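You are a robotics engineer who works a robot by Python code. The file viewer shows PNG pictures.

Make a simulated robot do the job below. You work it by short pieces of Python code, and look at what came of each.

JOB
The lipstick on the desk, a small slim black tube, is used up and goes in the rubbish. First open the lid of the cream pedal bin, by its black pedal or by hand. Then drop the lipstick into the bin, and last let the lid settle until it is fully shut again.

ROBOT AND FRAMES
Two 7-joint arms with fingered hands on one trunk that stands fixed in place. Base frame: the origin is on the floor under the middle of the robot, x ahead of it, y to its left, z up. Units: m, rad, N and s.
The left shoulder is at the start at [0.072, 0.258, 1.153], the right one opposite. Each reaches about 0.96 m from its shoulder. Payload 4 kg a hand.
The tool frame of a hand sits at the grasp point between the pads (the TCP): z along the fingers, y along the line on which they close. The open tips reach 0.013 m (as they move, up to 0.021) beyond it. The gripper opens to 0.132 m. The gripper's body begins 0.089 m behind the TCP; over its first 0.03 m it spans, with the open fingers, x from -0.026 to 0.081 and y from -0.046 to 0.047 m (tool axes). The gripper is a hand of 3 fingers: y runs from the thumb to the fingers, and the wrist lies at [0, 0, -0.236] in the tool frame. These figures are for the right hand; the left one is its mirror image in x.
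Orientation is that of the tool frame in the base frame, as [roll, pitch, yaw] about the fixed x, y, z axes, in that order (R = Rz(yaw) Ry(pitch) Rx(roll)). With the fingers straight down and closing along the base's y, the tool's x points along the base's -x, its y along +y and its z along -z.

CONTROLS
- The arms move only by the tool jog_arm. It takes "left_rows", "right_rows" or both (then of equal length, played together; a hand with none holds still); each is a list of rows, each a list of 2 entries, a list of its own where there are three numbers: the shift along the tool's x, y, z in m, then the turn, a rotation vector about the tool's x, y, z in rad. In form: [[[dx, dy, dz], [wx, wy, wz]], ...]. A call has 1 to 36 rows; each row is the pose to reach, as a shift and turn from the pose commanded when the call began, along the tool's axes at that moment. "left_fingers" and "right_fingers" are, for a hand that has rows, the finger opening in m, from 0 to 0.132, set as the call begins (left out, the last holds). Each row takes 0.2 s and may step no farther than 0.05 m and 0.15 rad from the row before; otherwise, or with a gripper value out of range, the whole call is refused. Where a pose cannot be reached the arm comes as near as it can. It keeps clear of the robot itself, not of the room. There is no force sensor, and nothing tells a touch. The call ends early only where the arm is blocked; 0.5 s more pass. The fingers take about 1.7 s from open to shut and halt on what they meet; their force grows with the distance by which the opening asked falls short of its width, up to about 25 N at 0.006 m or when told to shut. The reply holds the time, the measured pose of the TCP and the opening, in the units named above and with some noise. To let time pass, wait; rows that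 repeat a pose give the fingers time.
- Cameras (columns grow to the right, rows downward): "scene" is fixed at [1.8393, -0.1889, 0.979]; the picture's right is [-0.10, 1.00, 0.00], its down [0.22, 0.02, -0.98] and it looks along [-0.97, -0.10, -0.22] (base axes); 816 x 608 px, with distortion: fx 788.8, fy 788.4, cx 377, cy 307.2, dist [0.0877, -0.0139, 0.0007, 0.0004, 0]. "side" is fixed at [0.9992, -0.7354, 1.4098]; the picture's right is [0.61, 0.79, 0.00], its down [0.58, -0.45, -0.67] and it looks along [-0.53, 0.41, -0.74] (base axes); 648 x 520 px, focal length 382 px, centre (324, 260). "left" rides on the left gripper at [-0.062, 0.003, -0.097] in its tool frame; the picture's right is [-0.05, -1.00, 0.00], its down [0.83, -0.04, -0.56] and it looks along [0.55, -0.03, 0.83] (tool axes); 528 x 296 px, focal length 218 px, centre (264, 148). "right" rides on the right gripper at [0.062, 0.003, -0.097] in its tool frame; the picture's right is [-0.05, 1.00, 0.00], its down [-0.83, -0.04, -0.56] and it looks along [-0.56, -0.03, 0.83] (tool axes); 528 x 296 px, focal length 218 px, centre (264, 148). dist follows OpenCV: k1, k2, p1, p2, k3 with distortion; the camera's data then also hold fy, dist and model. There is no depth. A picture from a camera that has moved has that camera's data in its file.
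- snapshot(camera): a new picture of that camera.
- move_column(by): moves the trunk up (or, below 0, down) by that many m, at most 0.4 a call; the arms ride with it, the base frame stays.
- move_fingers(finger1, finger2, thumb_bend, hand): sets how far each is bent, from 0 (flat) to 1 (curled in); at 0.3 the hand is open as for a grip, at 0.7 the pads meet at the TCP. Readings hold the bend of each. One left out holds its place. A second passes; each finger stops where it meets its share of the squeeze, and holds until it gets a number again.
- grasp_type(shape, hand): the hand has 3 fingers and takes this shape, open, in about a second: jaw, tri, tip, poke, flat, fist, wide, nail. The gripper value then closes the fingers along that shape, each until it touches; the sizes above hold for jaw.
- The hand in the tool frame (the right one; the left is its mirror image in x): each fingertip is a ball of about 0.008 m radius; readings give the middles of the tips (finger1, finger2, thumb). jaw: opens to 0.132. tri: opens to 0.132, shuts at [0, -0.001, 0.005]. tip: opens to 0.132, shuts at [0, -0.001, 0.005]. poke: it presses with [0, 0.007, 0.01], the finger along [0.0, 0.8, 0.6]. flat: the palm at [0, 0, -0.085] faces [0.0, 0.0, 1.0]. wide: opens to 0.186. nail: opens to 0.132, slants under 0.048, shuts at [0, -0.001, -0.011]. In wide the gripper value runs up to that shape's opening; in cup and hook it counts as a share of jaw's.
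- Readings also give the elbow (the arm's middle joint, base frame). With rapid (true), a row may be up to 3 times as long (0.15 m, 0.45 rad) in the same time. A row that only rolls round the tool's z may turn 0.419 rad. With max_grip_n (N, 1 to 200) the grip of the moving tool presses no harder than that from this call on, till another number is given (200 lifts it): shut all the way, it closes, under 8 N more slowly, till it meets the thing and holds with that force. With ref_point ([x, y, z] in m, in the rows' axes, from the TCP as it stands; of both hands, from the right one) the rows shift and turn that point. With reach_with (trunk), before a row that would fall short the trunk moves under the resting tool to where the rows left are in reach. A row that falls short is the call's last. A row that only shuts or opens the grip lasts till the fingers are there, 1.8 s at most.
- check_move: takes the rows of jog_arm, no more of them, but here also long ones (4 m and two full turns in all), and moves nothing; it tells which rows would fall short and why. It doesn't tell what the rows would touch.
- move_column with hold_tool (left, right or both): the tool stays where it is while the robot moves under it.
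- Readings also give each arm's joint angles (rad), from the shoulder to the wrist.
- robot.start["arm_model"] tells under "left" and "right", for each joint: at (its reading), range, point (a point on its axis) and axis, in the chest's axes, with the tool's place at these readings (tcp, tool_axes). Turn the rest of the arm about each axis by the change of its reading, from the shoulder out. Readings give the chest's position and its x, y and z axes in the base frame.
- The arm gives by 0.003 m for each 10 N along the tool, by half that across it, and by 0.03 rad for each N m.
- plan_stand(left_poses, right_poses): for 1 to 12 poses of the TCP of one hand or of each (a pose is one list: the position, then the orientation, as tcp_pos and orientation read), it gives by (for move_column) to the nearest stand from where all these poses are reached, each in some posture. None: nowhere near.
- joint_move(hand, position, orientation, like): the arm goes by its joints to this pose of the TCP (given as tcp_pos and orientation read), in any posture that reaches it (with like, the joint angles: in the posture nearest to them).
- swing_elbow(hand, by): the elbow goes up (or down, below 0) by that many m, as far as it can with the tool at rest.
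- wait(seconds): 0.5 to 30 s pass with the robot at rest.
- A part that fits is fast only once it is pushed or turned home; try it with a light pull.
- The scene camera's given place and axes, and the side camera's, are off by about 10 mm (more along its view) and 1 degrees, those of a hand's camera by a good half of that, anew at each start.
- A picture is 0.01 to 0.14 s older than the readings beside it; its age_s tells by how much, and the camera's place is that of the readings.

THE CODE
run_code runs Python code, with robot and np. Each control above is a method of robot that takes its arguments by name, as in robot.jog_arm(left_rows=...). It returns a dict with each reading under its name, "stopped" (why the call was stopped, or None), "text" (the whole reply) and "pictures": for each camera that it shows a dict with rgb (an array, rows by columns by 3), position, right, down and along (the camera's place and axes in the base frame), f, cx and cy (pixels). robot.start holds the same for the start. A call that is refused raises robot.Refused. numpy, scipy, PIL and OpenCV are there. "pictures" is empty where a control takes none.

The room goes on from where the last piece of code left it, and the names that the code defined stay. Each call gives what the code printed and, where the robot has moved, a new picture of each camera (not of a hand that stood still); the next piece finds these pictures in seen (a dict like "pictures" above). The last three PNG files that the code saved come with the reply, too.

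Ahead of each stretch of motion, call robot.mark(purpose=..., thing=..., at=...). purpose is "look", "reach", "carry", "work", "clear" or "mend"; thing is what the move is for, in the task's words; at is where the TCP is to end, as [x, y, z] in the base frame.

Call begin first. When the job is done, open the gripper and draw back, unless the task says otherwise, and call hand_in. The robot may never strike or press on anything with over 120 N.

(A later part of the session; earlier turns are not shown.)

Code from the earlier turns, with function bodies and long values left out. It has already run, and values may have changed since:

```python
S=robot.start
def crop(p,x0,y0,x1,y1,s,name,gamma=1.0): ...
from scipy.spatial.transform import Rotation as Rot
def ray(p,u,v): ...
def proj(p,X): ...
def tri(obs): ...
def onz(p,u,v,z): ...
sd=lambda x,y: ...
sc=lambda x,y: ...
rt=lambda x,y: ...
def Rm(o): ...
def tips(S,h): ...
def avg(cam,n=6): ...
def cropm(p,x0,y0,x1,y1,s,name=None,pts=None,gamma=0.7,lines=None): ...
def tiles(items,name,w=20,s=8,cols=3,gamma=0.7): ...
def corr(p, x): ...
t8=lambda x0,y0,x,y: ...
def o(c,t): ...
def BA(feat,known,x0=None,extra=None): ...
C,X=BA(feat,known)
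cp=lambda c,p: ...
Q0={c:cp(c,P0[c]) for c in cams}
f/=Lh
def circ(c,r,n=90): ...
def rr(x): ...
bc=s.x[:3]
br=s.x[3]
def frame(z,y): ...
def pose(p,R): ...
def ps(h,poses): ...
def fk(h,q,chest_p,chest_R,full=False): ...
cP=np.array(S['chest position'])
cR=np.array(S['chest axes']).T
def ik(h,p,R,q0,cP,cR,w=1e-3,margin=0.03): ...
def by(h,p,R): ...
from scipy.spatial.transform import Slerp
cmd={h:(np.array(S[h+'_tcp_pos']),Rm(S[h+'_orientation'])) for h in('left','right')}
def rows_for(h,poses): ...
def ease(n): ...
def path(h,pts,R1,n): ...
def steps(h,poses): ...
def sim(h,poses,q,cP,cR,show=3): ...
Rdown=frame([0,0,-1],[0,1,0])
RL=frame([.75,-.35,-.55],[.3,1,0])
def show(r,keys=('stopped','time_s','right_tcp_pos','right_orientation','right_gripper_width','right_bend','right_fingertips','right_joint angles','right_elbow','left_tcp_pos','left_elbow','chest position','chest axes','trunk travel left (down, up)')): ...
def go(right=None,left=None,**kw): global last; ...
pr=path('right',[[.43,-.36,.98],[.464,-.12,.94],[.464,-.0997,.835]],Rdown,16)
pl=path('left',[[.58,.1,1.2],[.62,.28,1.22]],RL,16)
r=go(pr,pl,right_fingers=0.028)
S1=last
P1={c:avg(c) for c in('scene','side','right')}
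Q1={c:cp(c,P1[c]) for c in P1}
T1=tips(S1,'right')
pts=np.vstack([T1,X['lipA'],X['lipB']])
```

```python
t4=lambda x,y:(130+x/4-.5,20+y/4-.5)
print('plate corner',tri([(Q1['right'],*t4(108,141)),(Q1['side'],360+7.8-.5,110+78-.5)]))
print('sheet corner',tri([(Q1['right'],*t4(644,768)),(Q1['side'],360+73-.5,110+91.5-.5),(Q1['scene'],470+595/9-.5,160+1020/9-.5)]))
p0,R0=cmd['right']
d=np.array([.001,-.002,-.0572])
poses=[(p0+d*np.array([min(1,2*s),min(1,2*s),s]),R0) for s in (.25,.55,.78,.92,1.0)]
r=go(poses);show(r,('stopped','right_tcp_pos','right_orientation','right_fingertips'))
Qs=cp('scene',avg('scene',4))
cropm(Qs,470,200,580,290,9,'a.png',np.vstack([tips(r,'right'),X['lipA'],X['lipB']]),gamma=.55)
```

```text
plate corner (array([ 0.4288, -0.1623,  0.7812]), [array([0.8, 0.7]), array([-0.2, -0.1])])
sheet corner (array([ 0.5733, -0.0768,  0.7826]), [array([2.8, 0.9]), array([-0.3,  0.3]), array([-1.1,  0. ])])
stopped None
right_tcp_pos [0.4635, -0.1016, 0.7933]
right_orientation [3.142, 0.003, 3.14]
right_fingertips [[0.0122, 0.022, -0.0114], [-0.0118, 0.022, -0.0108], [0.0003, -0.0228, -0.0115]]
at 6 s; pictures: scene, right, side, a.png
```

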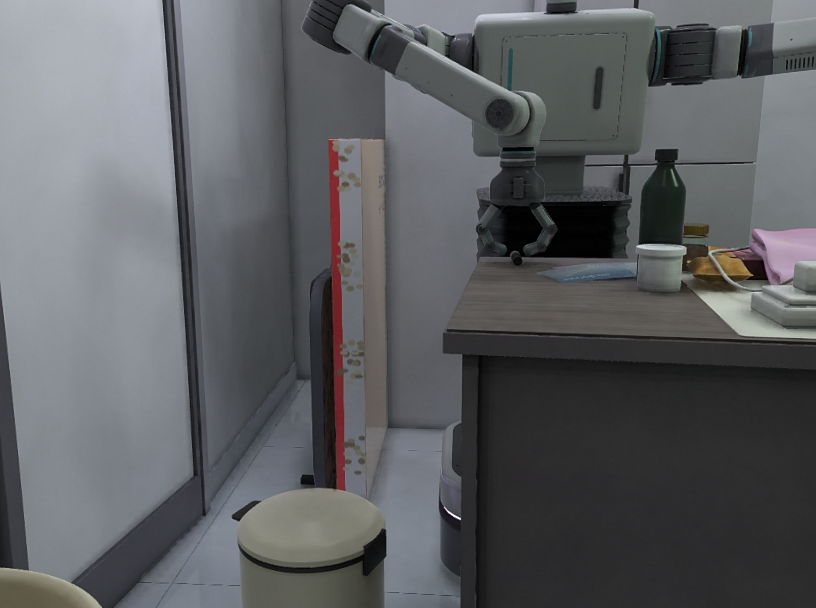

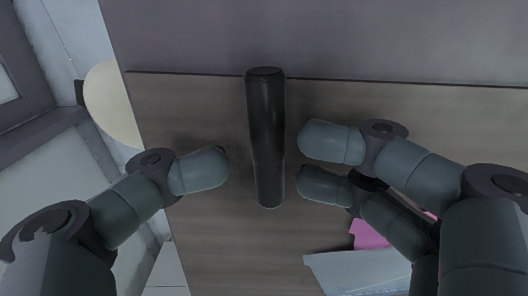

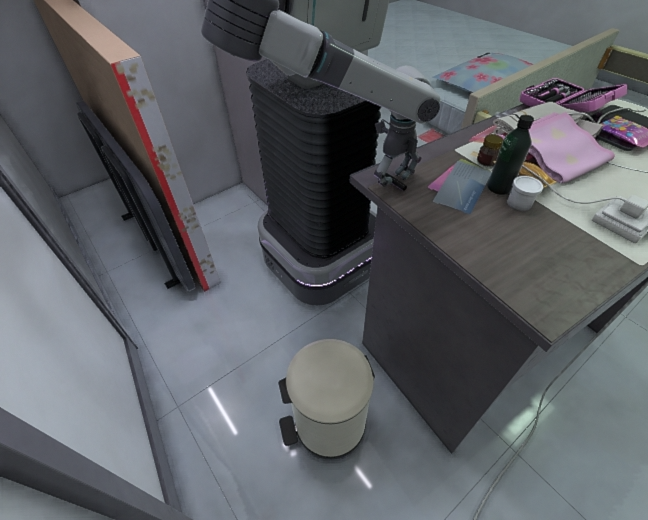

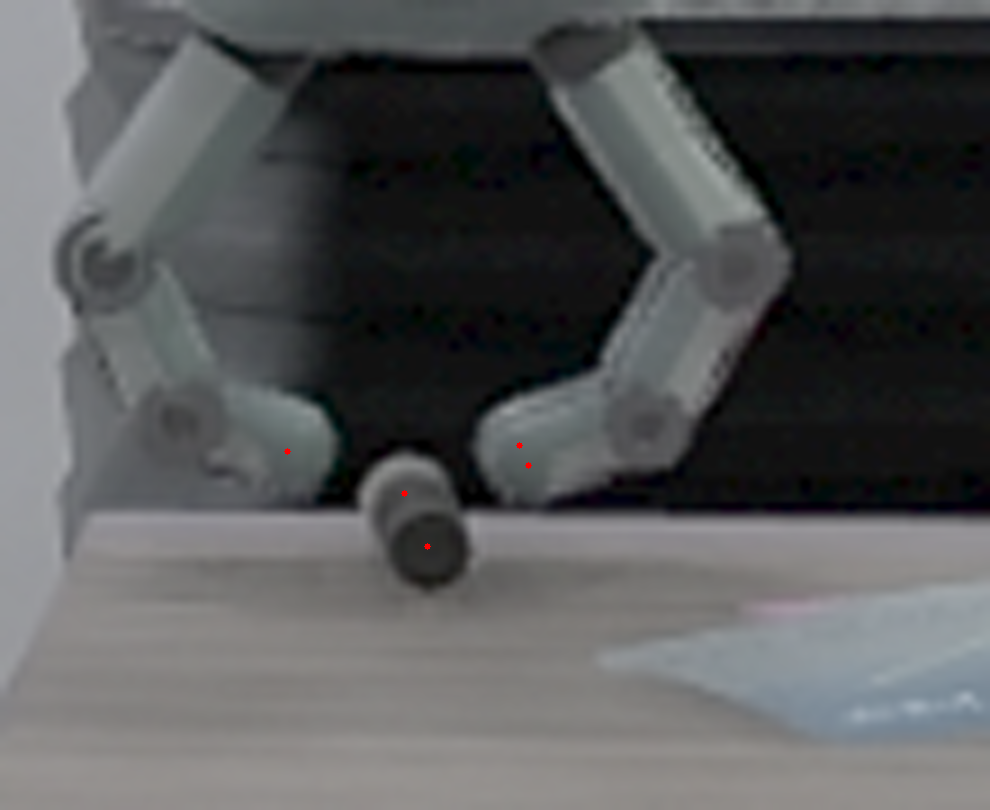

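```python
print(last['text']);print(cmd['right'][0]);print([np.round(p,4) for p,R in poses])
```

```text
time_s: 6.4
left_tcp_pos: [0.6179, 0.282, 1.2212]
left_orientation: [-3.017, 0.981, 2.853]
left_gripper_width: 0.132
left_shape: jaw
left_bend: [0.3, 0.3, 0.3]
left_fingertips: [[-0.0121, 0.0739, 0.0046], [0.0119, 0.0739, 0.0039], [0.0004, -0.0754, 0.004]]
left_joint angles: [1.719, 1.332, -0.997, 2.232, 1.419, -1.124, 2.194]
left_elbow: [0.1776, 0.5818, 1.1652]
right_tcp_pos: [0.4635, -0.1016, 0.7933]
right_orientation: [3.142, 0.003, 3.14]
right_gripper_width: 0.0287
right_shape: nail
right_bend: [0.66, 0.66, 0.51]
right_fingertips: [[0.0122, 0.022, -0.0114], [-0.0118, 0.022, -0.0108], [0.0003, -0.0228, -0.0115]]
right_joint angles: [-1.14, 2.566, 0.979, 1.847, -1.494, 1.075, 2.765]
right_elbow: [0.3659, -0.4206, 1.2077]
right hand out of reach, approached as far as the arm can: row 4 (row 4: joint 1, 2 at its end (1 is at the shoulder); short by 0.009 m and 0.0 rad)
right joints allow a turn about the tool's z of: [0.175, -5.76]
trunk travel left (down, up): [-0.19, 0.271]
chest position: [0.0369, 0.0013, 1.1588]
chest axes: [[0.9812, -0.0002, -0.1932], [0.0, 1.0, -0.001], [0.1932, 0.001, 0.9812]]
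[ 0.465  -0.1017  0.7778]
[array([ 0.4645, -0.1007,  0.8207]), array([ 0.465 , -0.1017,  0.8035]), array([ 0.465 , -0.1017,  0.7904]), array([ 0.465 , -0.1017,  0.7824]), array([ 0.465 , -0.1017,  0.7778])]
at 6 s; pictures: none, as the robot has not moved
```

```python
def sync(r):
    for h in cmd: cmd[h]=(np.array(r[h+'_tcp_pos']),Rm(r[h+'_orientation']))
r=robot.move_column(by=-0.012);last=r;sync(r);print(r['text'])
Qs=cp('scene',avg('scene',4))
cropm(Qs,470,200,580,290,9,'a.png',np.vstack([tips(r,'right'),X['lipA'],X['lipB']]),gamma=.55)
```

```text
time_s: 7.3
left_tcp_pos: [0.6176, 0.2821, 1.2095]
left_orientation: [-3.017, 0.983, 2.853]
left_gripper_width: 0.132
left_shape: jaw
left_bend: [0.3, 0.3, 0.3]
left_fingertips: [[-0.0121, 0.0739, 0.0046], [0.0119, 0.0739, 0.0039], [0.0004, -0.0754, 0.004]]
left_joint angles: [1.274, 1.166, -0.459, 2.244, 1.319, -1.332, 2.161]
left_elbow: [0.2211, 0.5666, 1.0935]
right_tcp_pos: [0.4638, -0.1029, 0.7822]
right_orientation: [3.142, 0.005, 3.141]
right_gripper_width: 0.0287
right_shape: nail
right_bend: [0.66, 0.66, 0.51]
right_fingertips: [[0.0122, 0.022, -0.0114], [-0.0118, 0.022, -0.0108], [0.0003, -0.0228, -0.0115]]
right_joint angles: [-1.129, 2.557, 0.988, 1.866, -1.51, 1.082, 2.782]
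right_elbow: [0.3706, -0.4247, 1.1935]
trunk travel left (down, up): [-0.178, 0.283]
chest position: [0.044, 0.0004, 1.1458]
chest axes: [[0.9782, 0.0, -0.2077], [-0.0002, 1.0, -0.0009], [0.2077, 0.0009, 0.9782]]
at 7 s; pictures: scene, right, left, side, a.png
```

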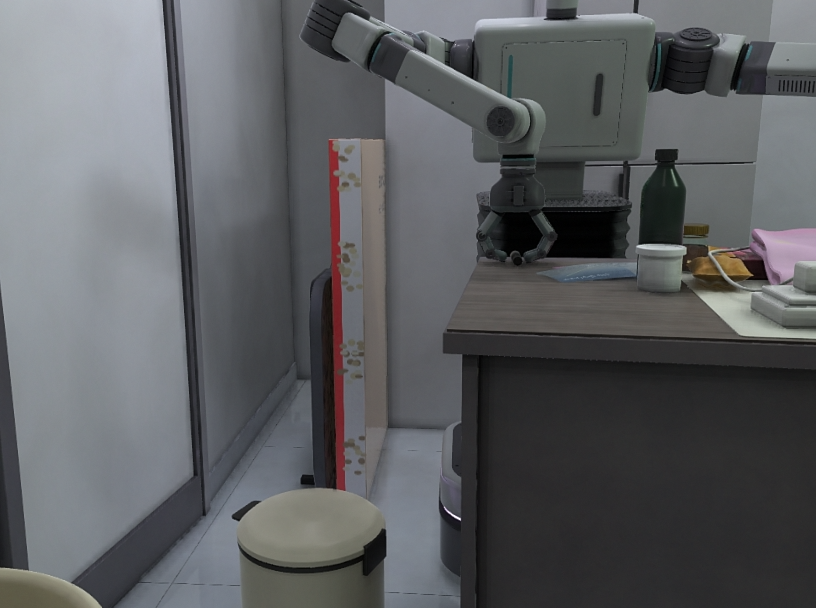

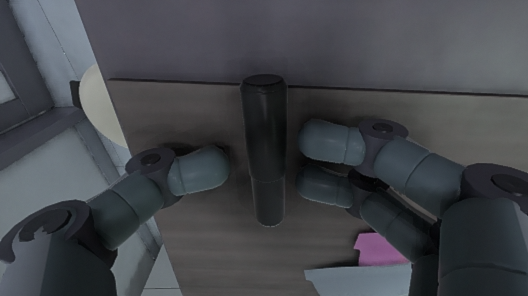

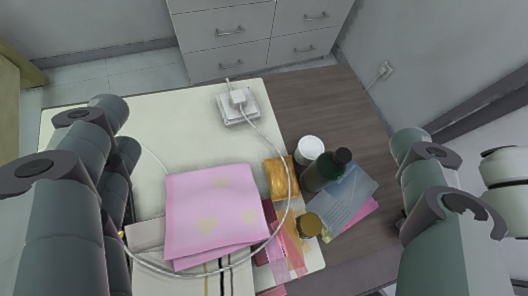

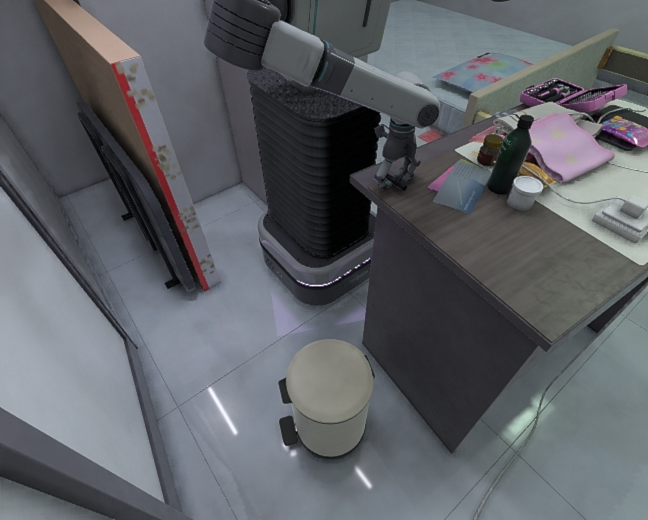

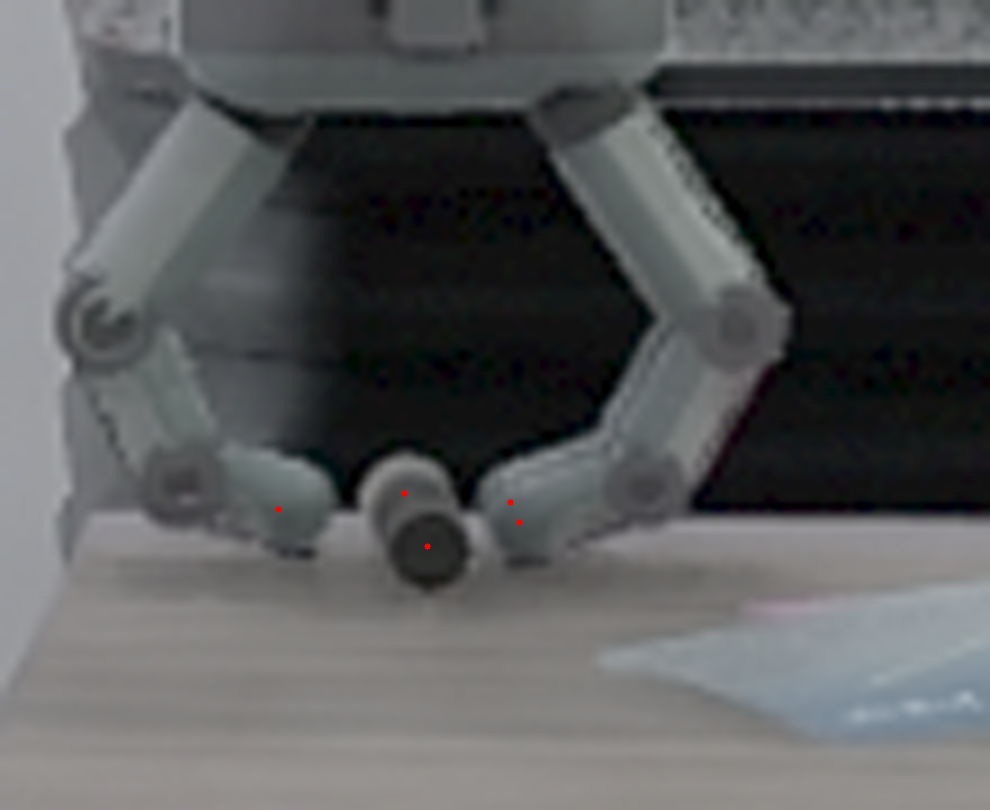

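```python
p0,R0=cmd['right']
r=go([(p0+[0,.001,-.0028],R0)]);show(r,('stopped','right_tcp_pos'));print([l for l in r['text'].split('\n') if 'reach' in l])
r=go([cmd['right']],right_fingers=0.0,max_grip_n=5);show(r,('stopped','time_s','right_tcp_pos','right_gripper_width','right_bend','right_fingertips'))
Qs=cp('scene',avg('scene',4))
cropm(Qs,470,200,580,290,9,'a.png',np.vstack([tips(r,'right'),X['lipA'],X['lipB']]),gamma=.55)
```

```text
stopped None
right_tcp_pos [0.464, -0.1013, 0.7783]
[]
stopped None
time_s 8.6
right_tcp_pos [0.4639, -0.1015, 0.7787]
right_gripper_width 0.0133
right_bend [0.72, 0.72, 0.55]
right_fingertips [[0.0116, 0.0136, -0.0098], [-0.0124, 0.014, -0.0095], [0.0002, -0.0183, -0.0107]]
at 9 s; pictures: scene, right, side, a.png
```

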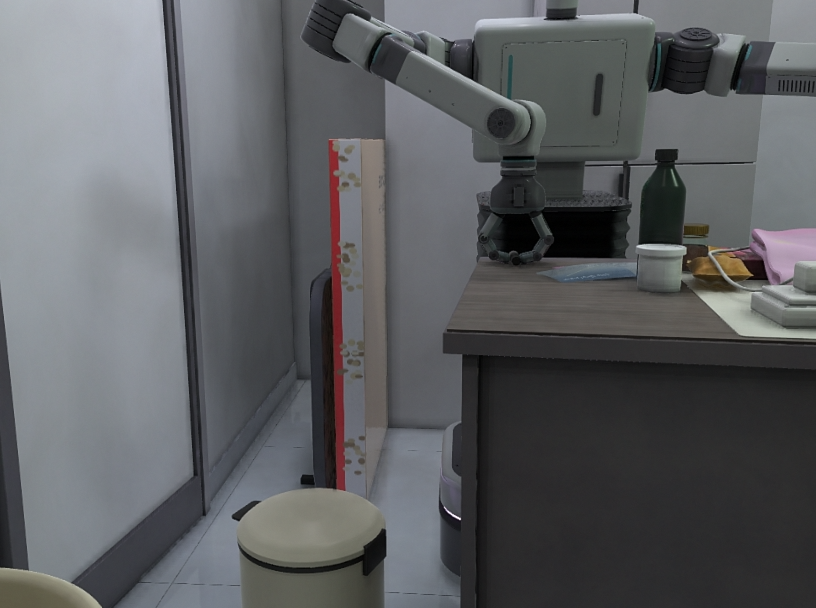

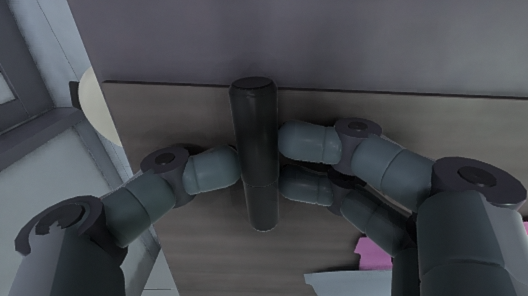

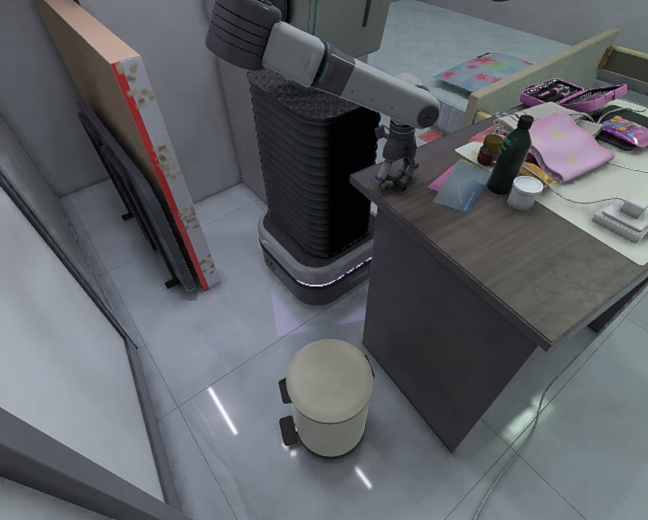

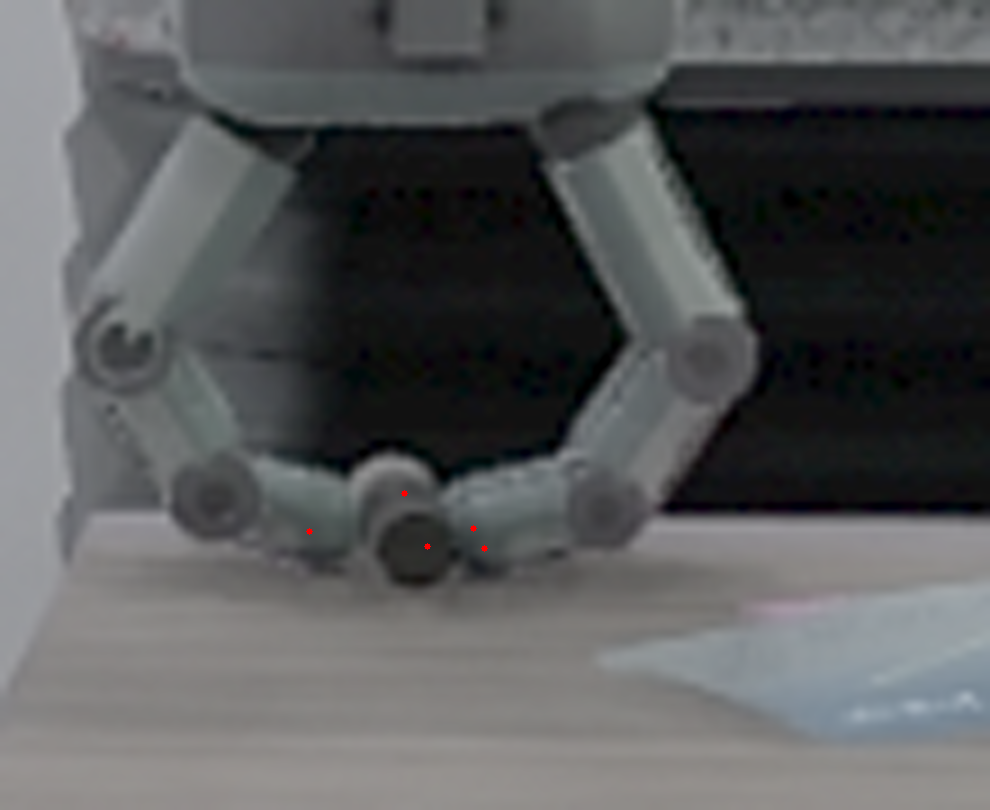

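```python
Sg=last
sdn=cp('side',avg('side',4))
cropm(sdn,420,0,648,150,4,'a.png')
cropm(Q0['left'],0,80,120,220,6,'b.png')
cropm(sdn,90,40,180,110,8,'c.png')
print('red top',tri([(Q0['scene'],328.5,139.5),(sdn,114,64.5)]))
```

```text
red top (array([-0.1747, -0.5292,  0.9983]), [array([ 0.9, -1. ]), array([-0.4,  1.2])])
at 9 s; pictures: a.png, b.png, c.png
```

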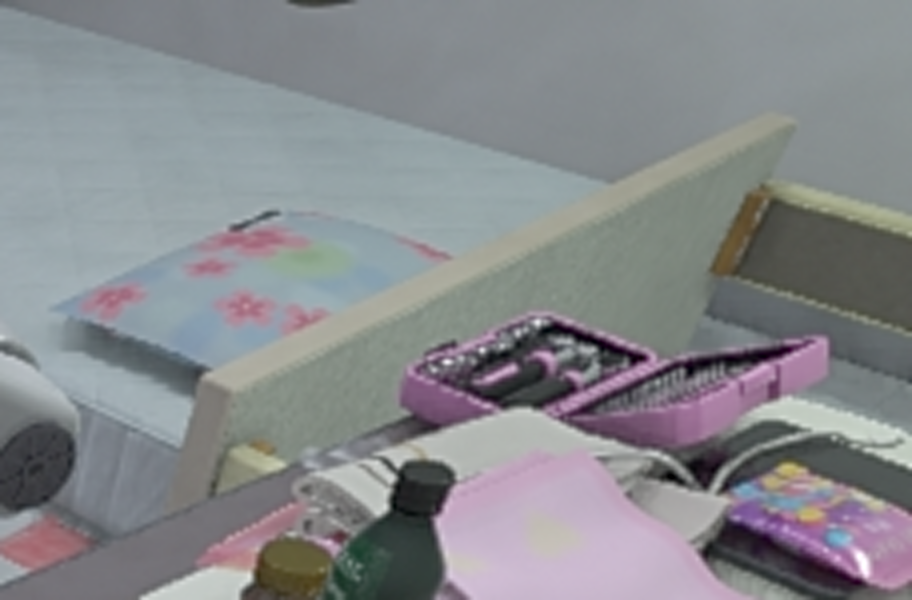

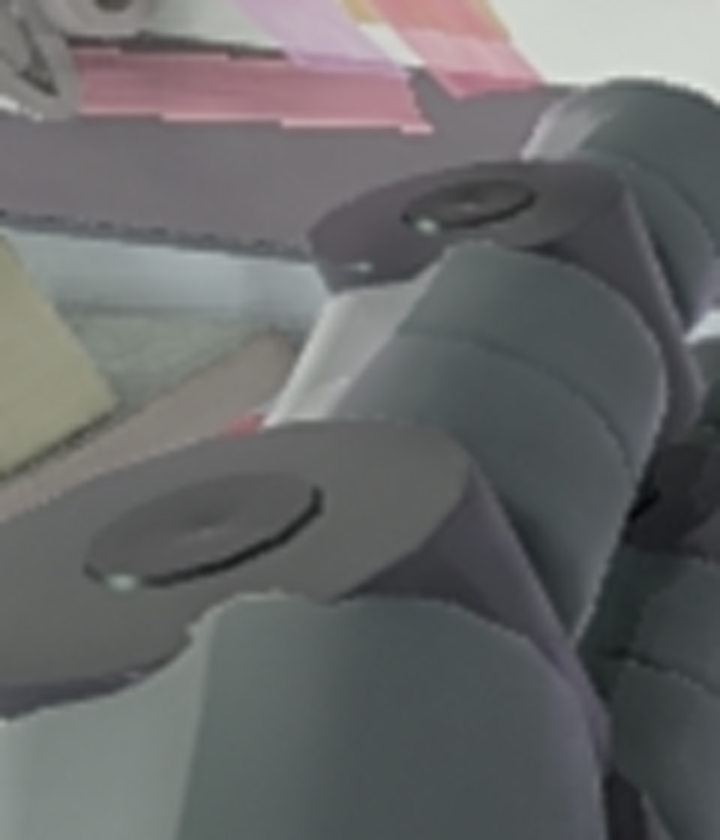

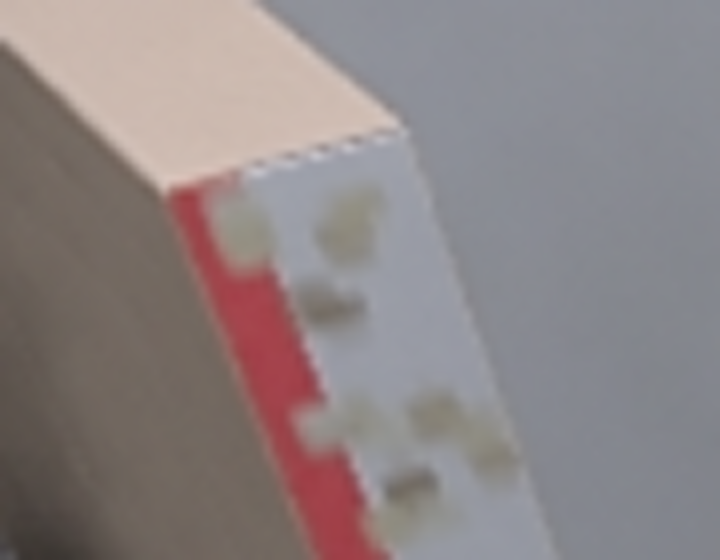

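```python
g0=onz(Q0['left'],46.2,135.3,0);print('green foot',g0)
o_,d_=ray(sdn,420+228/4,385/4);s_=(g0[:2]-o_[:2])@d_[:2]/(d_[:2]@d_[:2]);print('green top',o_+s_*d_)
Z=np.array([0,0,1.]);tt=np.cross(Z,f);print('f',f,'t',tt)
B0=np.array([bc[0],bc[1],0]);Bm=np.stack([f,tt,Z],1)
tob=lambda P_:(np.array(P_)-B0)@Bm
fromb=lambda b:B0+np.array(b)@Bm.T
print(tob(X['tabA']),tob(X['tabB']),tob(X['hingeA']),tob(X['hingeB']))
def Rlid(al,ps_):
    al,ps_=np.radians(al),np.radians(ps_);u=tt*np.cos(al)-Z*np.sin(al)
    return frame(np.cos(ps_)*u-np.sin(ps_)*f,-np.cos(ps_)*f-np.sin(ps_)*u)
DIP=np.array([-.012,.036,-.0176]);PIP=np.array([-.012,.0553,-.048]);ROD=np.array([0,-.002,-.012])
def chest(by):
    a=.194-1.25*by;sh=np.array([.073-.47*by,0,1.153+1.17*by]);R=Rot.from_euler('y',a).as_matrix()
    return sh-R@np.array([.0353,0,0]),R
Rl=Rlid(38,30)
con=fromb([.134,-.033,.346-.013]);mid=.45*DIP+.55*PIP
pT=con-Rl@mid;print('tcp at tab',pT,pose(pT,Rl))
for n,v in(('DIP',DIP),('PIP',PIP),('rod',ROD),('rodtop',ROD+[-.036,0,0]),('cam',[.07,0,-.1]),('wrist',[0,0,-.236])): print(n,tob(pT+Rl@np.array(v)).round(3))
p0,R0=cmd['right']
lift=[(p0+[0,0,z],R0) for z in(.008,.016,.028)]
cmd_save=cmd['right'];cmd['right']=lift[-1]
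stage=pT-.055*tt+.01*f+[0,0,.178+.06]
car=path('right',[p0+[0,-.02,.16],[.48,-.55,.95],stage],Rl,20);cmd['right']=cmd_save
print(stage,steps('right',lift+car))
q=sim('right',lift+car,Sg['right_joint angles'],np.array(Sg['chest position']),np.array(Sg['chest axes']).T)
for b in(-.06,-.12,-.19): q=sim('right',[(stage+[0,0,b+.012],Rl)],q,*chest(b))
q=sim('right',[(pT,Rl)],q,*chest(-.19))
print(robot.check_move(right_rows=rows_for('right',lift+car))['text'])
ql=np.array(Sg['left_joint angles'])
for b in(-.06,-.12,-.19): ql=sim('left',[(cmd['left'][0]+[0,0,b+.012],cmd['left'][1])],ql,*chest(b))
```

```text
green foot [-0.1376  1.2094  0.    ]
green top [-0.13718961  1.2096394   0.40608996]
f [-0.36591572 -0.93064799  0.        ] t [ 0.93064799 -0.36591572  0.        ]
[0.14517257 0.03382208 0.35210785] [ 0.14664969 -0.03230936  0.35197361] [-0.12215536  0.03584795  0.35801959] [-0.12293189 -0.03433523  0.35759276]
tcp at tab [ 0.5610952  -0.58693599  0.29089566] [0.5610952039114065, -0.5869359947470931, 0.2908956557637257, 2.6179938779914944, 0.9075712110370517, 2.7669760799458545]
DIP [ 0.135 -0.017  0.321]
PIP [ 0.133 -0.046  0.343]
rod [ 0.165 -0.006  0.297]
rodtop [0.165 0.016 0.325]
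cam [ 0.207 -0.11   0.289]
wrist [ 0.275 -0.16   0.417]
[ 0.50625041 -0.57611711  0.52889566] (np.float64(0.04818852883393306), 0.06298163445964326)
0 [ 0.464 -0.102  0.787] [-1.12  2.55  0.99  1.86 -1.49  1.09  2.76] 0.0 0.0 elb [ 0.37 -0.42  1.19] wr [ 0.46 -0.1   1.02]
3 [ 0.464 -0.105  0.818] [-1.07  2.51  1.01  1.91 -1.48  1.12  2.77] 0.0 0.0 elb [ 0.36 -0.43  1.21] wr [ 0.46 -0.11  1.05]
6 [ 0.465 -0.136  0.858] [-0.95  2.35  1.    2.06 -1.56  1.11  2.8 ] 0.0 0.0 elb [ 0.32 -0.48  1.23] wr [ 0.43 -0.15  1.09]
9 [ 0.468 -0.217  0.886] [-0.83  1.98  0.95  2.22 -1.71  1.1   2.66] 0.0 0.0 elb [ 0.22 -0.56  1.21] wr [ 0.4  -0.24  1.11]
12 [ 0.475 -0.337  0.876] [-0.83  1.43  0.92  2.25 -1.85  1.04  2.23] 0.0 0.0 elb [ 0.07 -0.59  1.11] wr [ 0.37 -0.37  1.08]
15 [ 0.485 -0.457  0.809] [-0.88  1.14  0.8   2.01 -1.72  0.69  1.67] 0.0 0.0 elb [-0.02 -0.57  1.06] wr [ 0.34 -0.5   0.99]
18 [ 0.495 -0.539  0.692] [-0.46  0.87  0.36  1.58 -1.37  0.55  0.88] 0.0 0.0 elb [-0.03 -0.52  0.96] wr [ 0.32 -0.59  0.85]
21 [ 0.504 -0.573  0.564] [-0.06  0.53  0.29  1.04 -1.18  0.71  0.2 ] 0.0 0.0 elb [ 0.03 -0.44  0.85] wr [ 0.31 -0.62  0.7 ]
22 [ 0.506 -0.576  0.529] [ 0.05  0.48  0.3   0.85 -1.13  0.76  0.02] 0.0 0.0 elb [ 0.06 -0.42  0.84] wr [ 0.31 -0.63  0.65]
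0 [ 0.506 -0.576  0.481] [ 0.02  0.48  0.33  0.94 -1.12  0.76  0.05] 0.0 0.0 elb [ 0.06 -0.42  0.79] wr [ 0.31 -0.63  0.61]
0 [ 0.506 -0.576  0.421] [-0.01  0.47  0.37  1.04 -1.1   0.76  0.06] 0.0 0.0 elb [ 0.06 -0.42  0.72] wr [ 0.31 -0.63  0.55]
0 [ 0.506 -0.576  0.351] [-0.03  0.46  0.41  1.14 -1.08  0.76  0.07] 0.0 0.0 elb [ 0.06 -0.42  0.65] wr [ 0.31 -0.63  0.48]
0 [ 0.561 -0.587  0.291] [ 0.3   0.46  0.33  0.71 -1.07  0.83 -0.12] 0.0 0.0 elb [ 0.15 -0.42  0.63] wr [ 0.37 -0.64  0.42]
every row is in reach
right fingertips at the last pose, as now bent (base frame): [[0.491, -0.56, 0.526], [0.505, -0.566, 0.545], [0.499, -0.593, 0.526]]
0 [0.618 0.282 1.162] [ 1.32  1.19 -0.41  2.29  1.35 -1.35  2.18] 0.0 0.0 elb [0.24 0.57 1.04] wr [0.44 0.37 1.29]
0 [0.618 0.282 1.102] [ 1.36  1.24 -0.33  2.35  1.41 -1.37  2.21] 0.0 0.0 elb [0.25 0.58 0.97] wr [0.44 0.37 1.23]
0 [0.618 0.282 1.032] [ 1.41  1.29 -0.21  2.41  1.5  -1.39  2.25] 0.0 0.0 elb [0.26 0.59 0.9 ] wr [0.44 0.37 1.16]
at 9 s; pictures: scene, side
```

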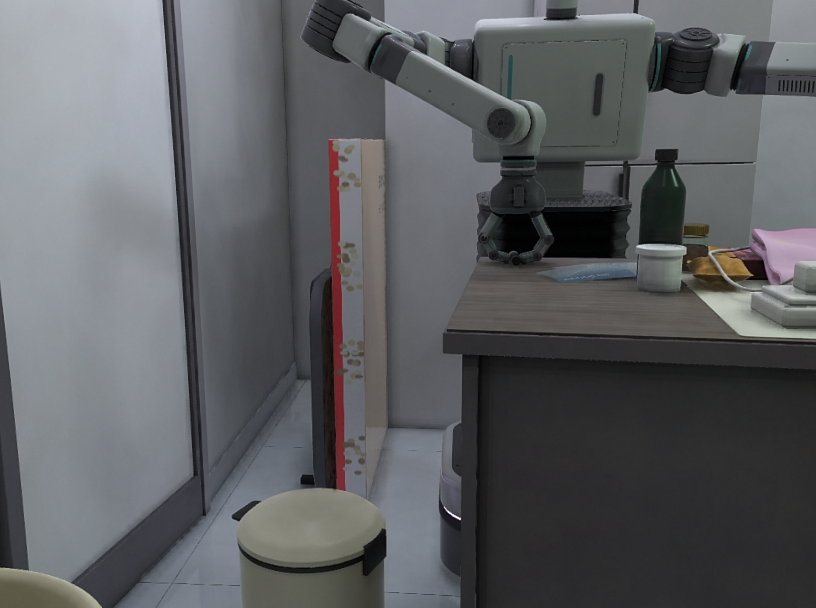

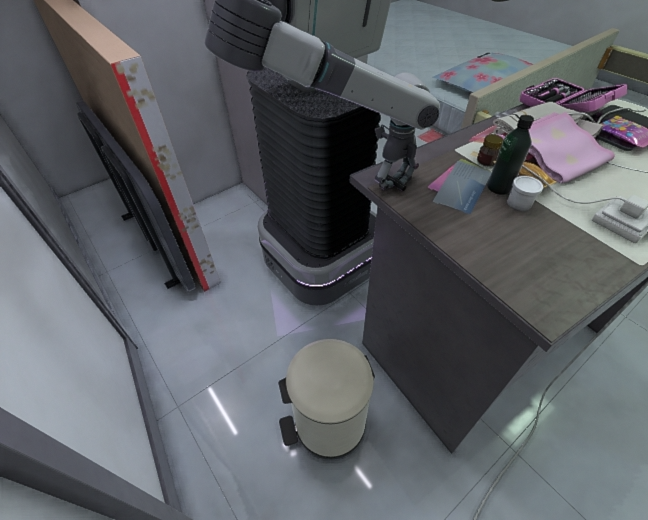

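```python
robot.mark(purpose='carry',thing='lipstick',at=[.50,-.58,.53])
p0,R0=cmd['right']
r=go([(p0+[0,0,z],R0) for z in(.008,.016,.026,.04,.055)]);show(r,('stopped','time_s','right_tcp_pos','right_gripper_width','right_bend','right_fingertips'))
Qs=cp('scene',avg('scene',4))
cropm(Qs,470,170,580,280,9,'a.png',tips(r,'right'),gamma=.55)
```

```text
stopped None
time_s 10.1
right_tcp_pos [0.4629, -0.1012, 0.8352]
right_gripper_width 0.0127
right_bend [0.72, 0.72, 0.54]
right_fingertips [[0.0124, 0.0127, -0.0111], [-0.0119, 0.0128, -0.0107], [0.001, -0.0165, -0.0119]]
at 10 s; pictures: scene, right, side, a.png
```

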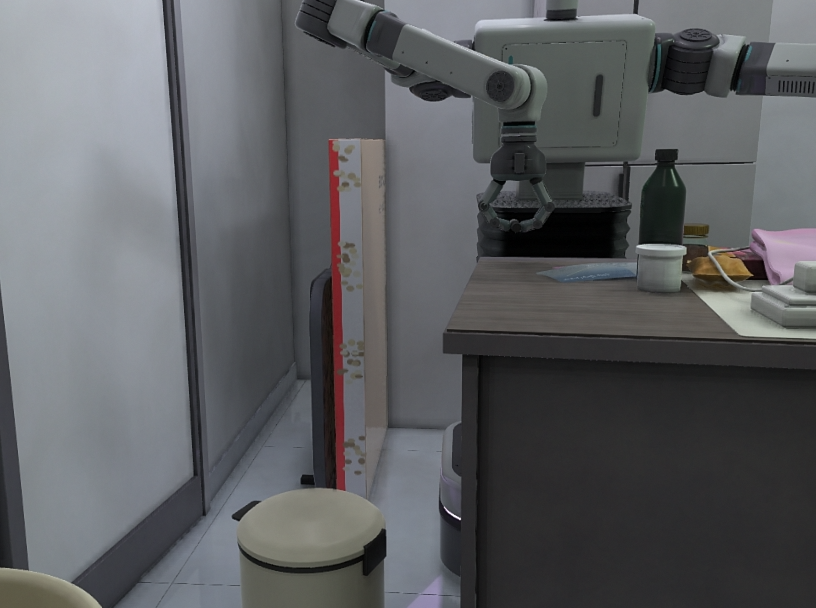

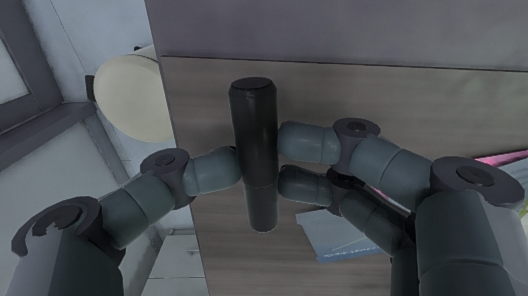

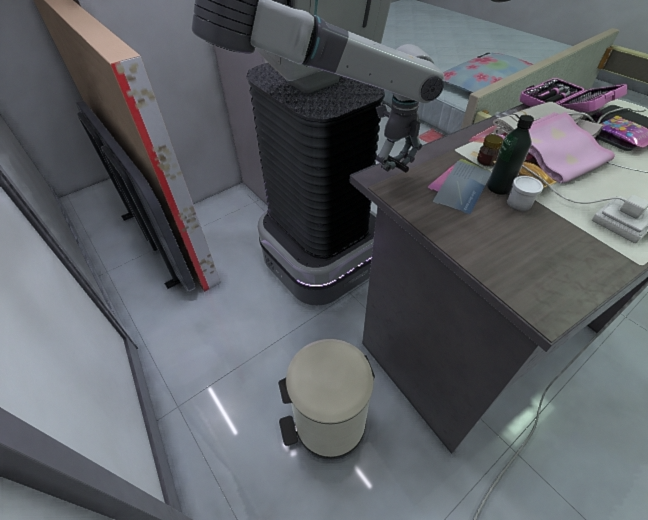

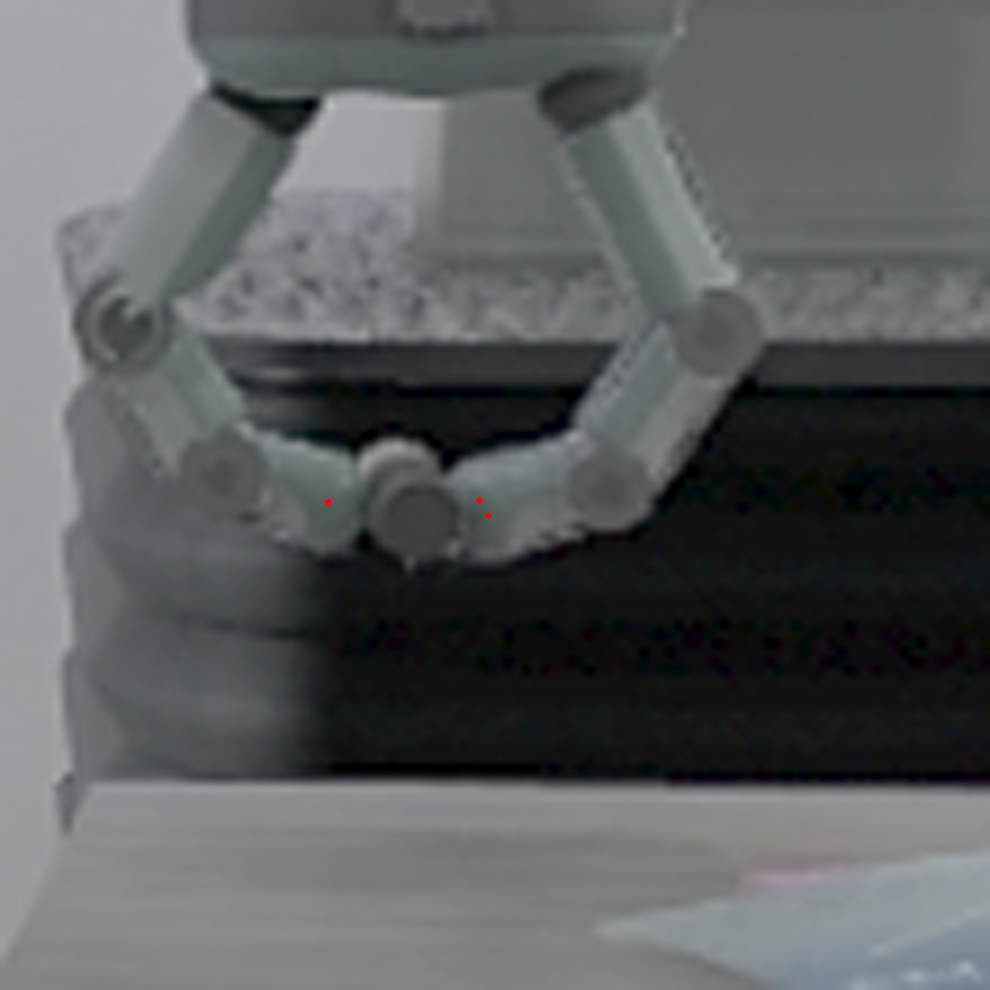

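```python
S2=last;rod_ref=avg('right',4)
p0,R0=cmd['right']
stage=pT-.07*tt+.02*f+[0,0,.178+.06]
car=path('right',[p0+[.03,-.2,.06],[.60,-.56,.88],stage],Rl,19)
print(stage,steps('right',car))
q=sim('right',car,S2['right_joint angles'],np.array(S2['chest position']),np.array(S2['chest axes']).T)
ck=robot.check_move(right_rows=rows_for('right',car))['text'];print(ck)
if ck.startswith('every'):
    r=go(car);print(r['text'])
```

```text
[ 0.48863153 -0.57993485  0.52889566] (np.float64(0.042193414449087814), 0.06639251301272706)
0 [ 0.467 -0.12   0.84 ] [-1.02  2.45  1.01  1.94 -1.46  1.15  2.73] 0.0 0.0 elb [ 0.35 -0.45  1.22] wr [ 0.46 -0.12  1.08]
3 [ 0.483 -0.203  0.857] [-0.93  2.15  0.95  2.05 -1.58  1.12  2.6 ] 0.0 0.0 elb [ 0.27 -0.52  1.21] wr [ 0.45 -0.21  1.09]
6 [ 0.509 -0.313  0.86 ] [-0.87  1.76  0.9   2.07 -1.71  1.05  2.31] 0.0 0.0 elb [ 0.16 -0.58  1.17] wr [ 0.43 -0.34  1.08]
9 [ 0.532 -0.426  0.827] [-0.9   1.47  0.85  1.93 -1.7   0.8   1.91] 0.0 0.0 elb [ 0.08 -0.59  1.12] wr [ 0.42 -0.46  1.03]
12 [ 0.537 -0.515  0.748] [-0.79  1.38  0.46  1.67 -1.25  0.36  1.26] 0.0 0.0 elb [ 0.05 -0.59  1.09] wr [ 0.39 -0.56  0.92]
15 [ 0.518 -0.565  0.635] [-0.24  0.84  0.13  1.32 -1.1   0.51  0.54] 0.0 0.0 elb [ 0.01 -0.51  0.93] wr [ 0.34 -0.61  0.78]
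18 [ 0.489 -0.58   0.529] [-0.02  0.54  0.2   0.88 -0.95  0.72 -0.03] 0.0 0.0 elb [ 0.05 -0.43  0.85] wr [ 0.3  -0.63  0.65]
every row is in reach
right fingertips at the last pose, as now bent (base frame): [[0.473, -0.565, 0.526], [0.487, -0.571, 0.545], [0.48, -0.597, 0.527]]
time_s: 15.3
left_tcp_pos: [0.6184, 0.2805, 1.2101]
left_orientation: [-3.02, 0.981, 2.851]
left_gripper_width: 0.132
left_shape: jaw
left_bend: [0.3, 0.3, 0.3]
left_fingertips: [[-0.0121, 0.0739, 0.0046], [0.0119, 0.0739, 0.0039], [0.0004, -0.0754, 0.004]]
left_joint angles: [1.274, 1.162, -0.468, 2.239, 1.314, -1.33, 2.159]
left_elbow: [0.2199, 0.5674, 1.0946]
right_tcp_pos: [0.4877, -0.5775, 0.5266]
right_orientation: [2.613, 0.9, 2.765]
right_gripper_width: 0.0124
right_shape: nail
right_bend: [0.72, 0.72, 0.55]
right_fingertips: [[0.0124, 0.0127, -0.0111], [-0.0119, 0.0128, -0.0107], [0.001, -0.0165, -0.0119]]
right_joint angles: [-0.038, 0.56, 0.15, 0.913, -0.888, 0.686, -0.035]
right_elbow: [0.0385, -0.4434, 0.8563]
right joints allow a turn about the tool's z of: [4.014, -2.967]
trunk travel left (down, up): [-0.178, 0.283]
chest position: [0.0418, -0.0008, 1.1481]
chest axes: [[0.9786, 0.0, -0.2056], [0.0, 1.0, 0.0003], [0.2056, -0.0003, 0.9786]]
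at 15 s; pictures: scene, right, side
```

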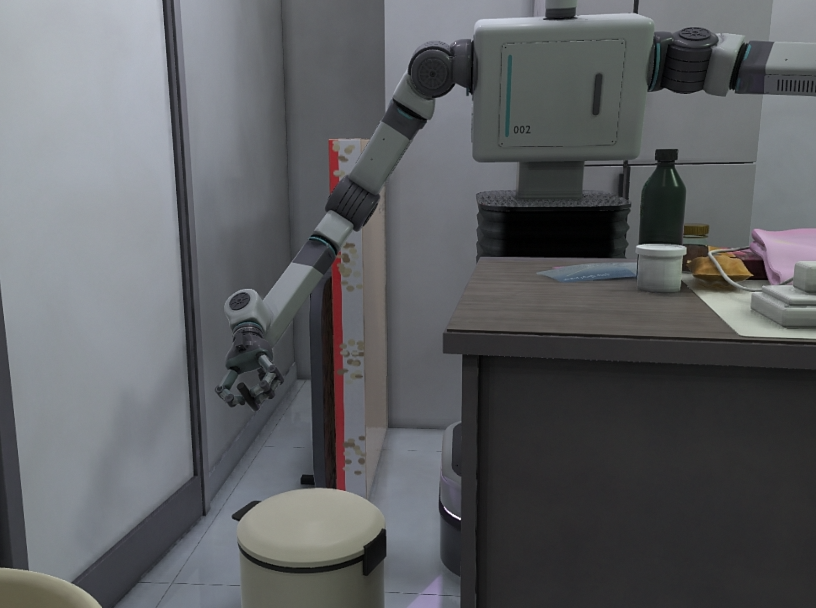

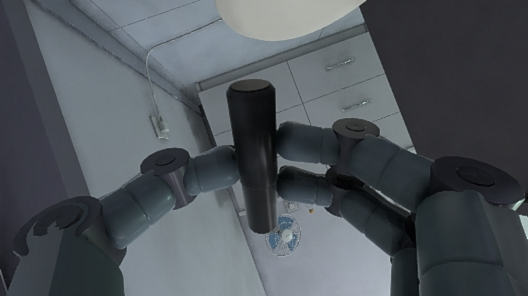

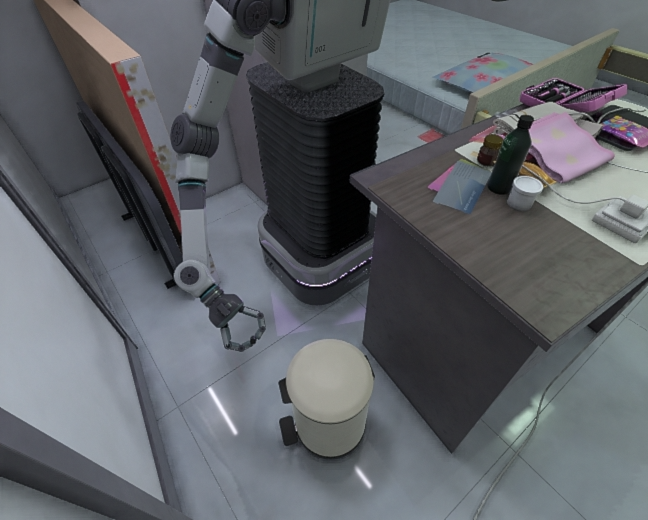

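```python
S3=last;P3={c:avg(c,4) for c in('scene','side','right')}
robot.mark(purpose='reach',thing='lid of the pedal bin',at=[.488,-.578,.35])
r=robot.move_column(by=-0.175,hold_tool='left');last=r;sync(r);print(r['text'])
```

```text
time_s: 18.6
left_tcp_pos: [0.6172, 0.2804, 1.2103]
left_orientation: [-3.022, 0.981, 2.851]
left_gripper_width: 0.132
left_shape: jaw
left_bend: [0.3, 0.3, 0.3]
left_fingertips: [[-0.0121, 0.0739, 0.0046], [0.0119, 0.0739, 0.0039], [0.0004, -0.0754, 0.004]]
left_joint angles: [2.269, 0.833, -0.436, 1.93, 1.504, -1.923, 2.231]
left_elbow: [0.4022, 0.5003, 0.9859]
right_tcp_pos: [0.49, -0.5781, 0.3521]
right_orientation: [2.613, 0.902, 2.76]
right_gripper_width: 0.012
right_shape: nail
right_bend: [0.72, 0.72, 0.55]
right_fingertips: [[0.0121, 0.0132, -0.0108], [-0.0116, 0.0132, -0.0106], [0.0006, -0.0163, -0.0127]]
right_joint angles: [-0.166, 0.649, 0.223, 1.309, -0.609, 0.588, -0.106]
right_elbow: [0.0266, -0.4694, 0.694]
trunk travel left (down, up): [-0.003, 0.458]
chest position: [0.1437, -0.0002, 0.9346]
chest axes: [[0.8625, 0.0003, -0.5061], [-0.0001, 1.0, 0.0005], [0.5061, -0.0004, 0.8625]]
at 19 s; pictures: scene, right, side
```

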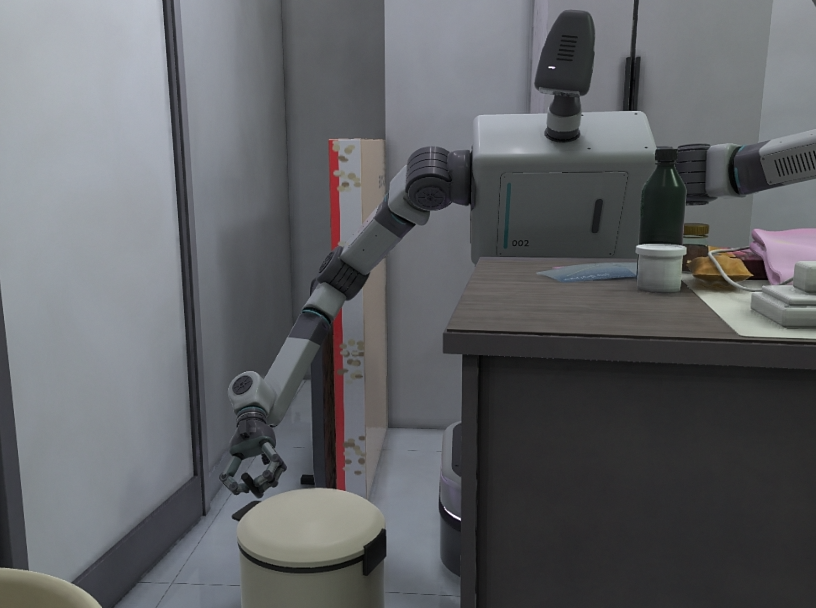

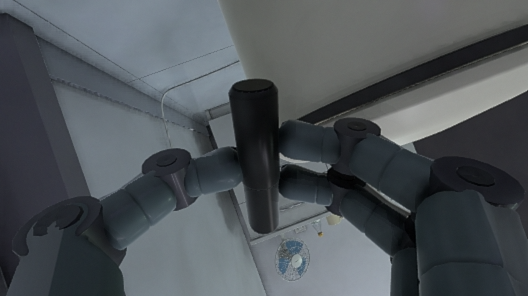

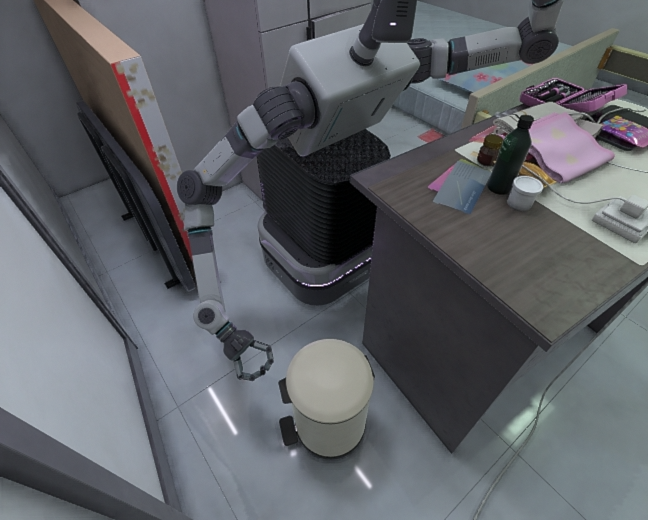

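```python
S4=last;P4={c:avg(c,6) for c in('scene','side','right')};Q4={c:cp(c,P4[c]) for c in P4}
def handpts(r):
    p=np.array(r['right_tcp_pos']);R=Rm(r['right_orientation'])
    return np.vstack([tips(r,'right'),p+R@(DIP+[-.009,-.001,0]),p+R@(PIP+[-.009,-.001,0])])
tabo=np.array([fromb(b) for b in([.12,-.033,.352],[.146,-.033,.352],[.146,.033,.352],[.12,.033,.352])])
lines=[circ(bc,br,200),tabo]
cropm(Q4['scene'],205,430,315,540,9,'a.png',handpts(S4),gamma=.6,lines=lines)
cropm(Q4['side'],220,325,320,425,10,'b.png',handpts(S4),lines=lines)
cropm(Q4['right'],150,0,528,240,3,'c.png',handpts(S4),lines=lines+[circ([bc[0],bc[1],.337],.12,200)],gamma=.55)
```

```text
at 19 s; pictures: a.png, b.png, c.png
```

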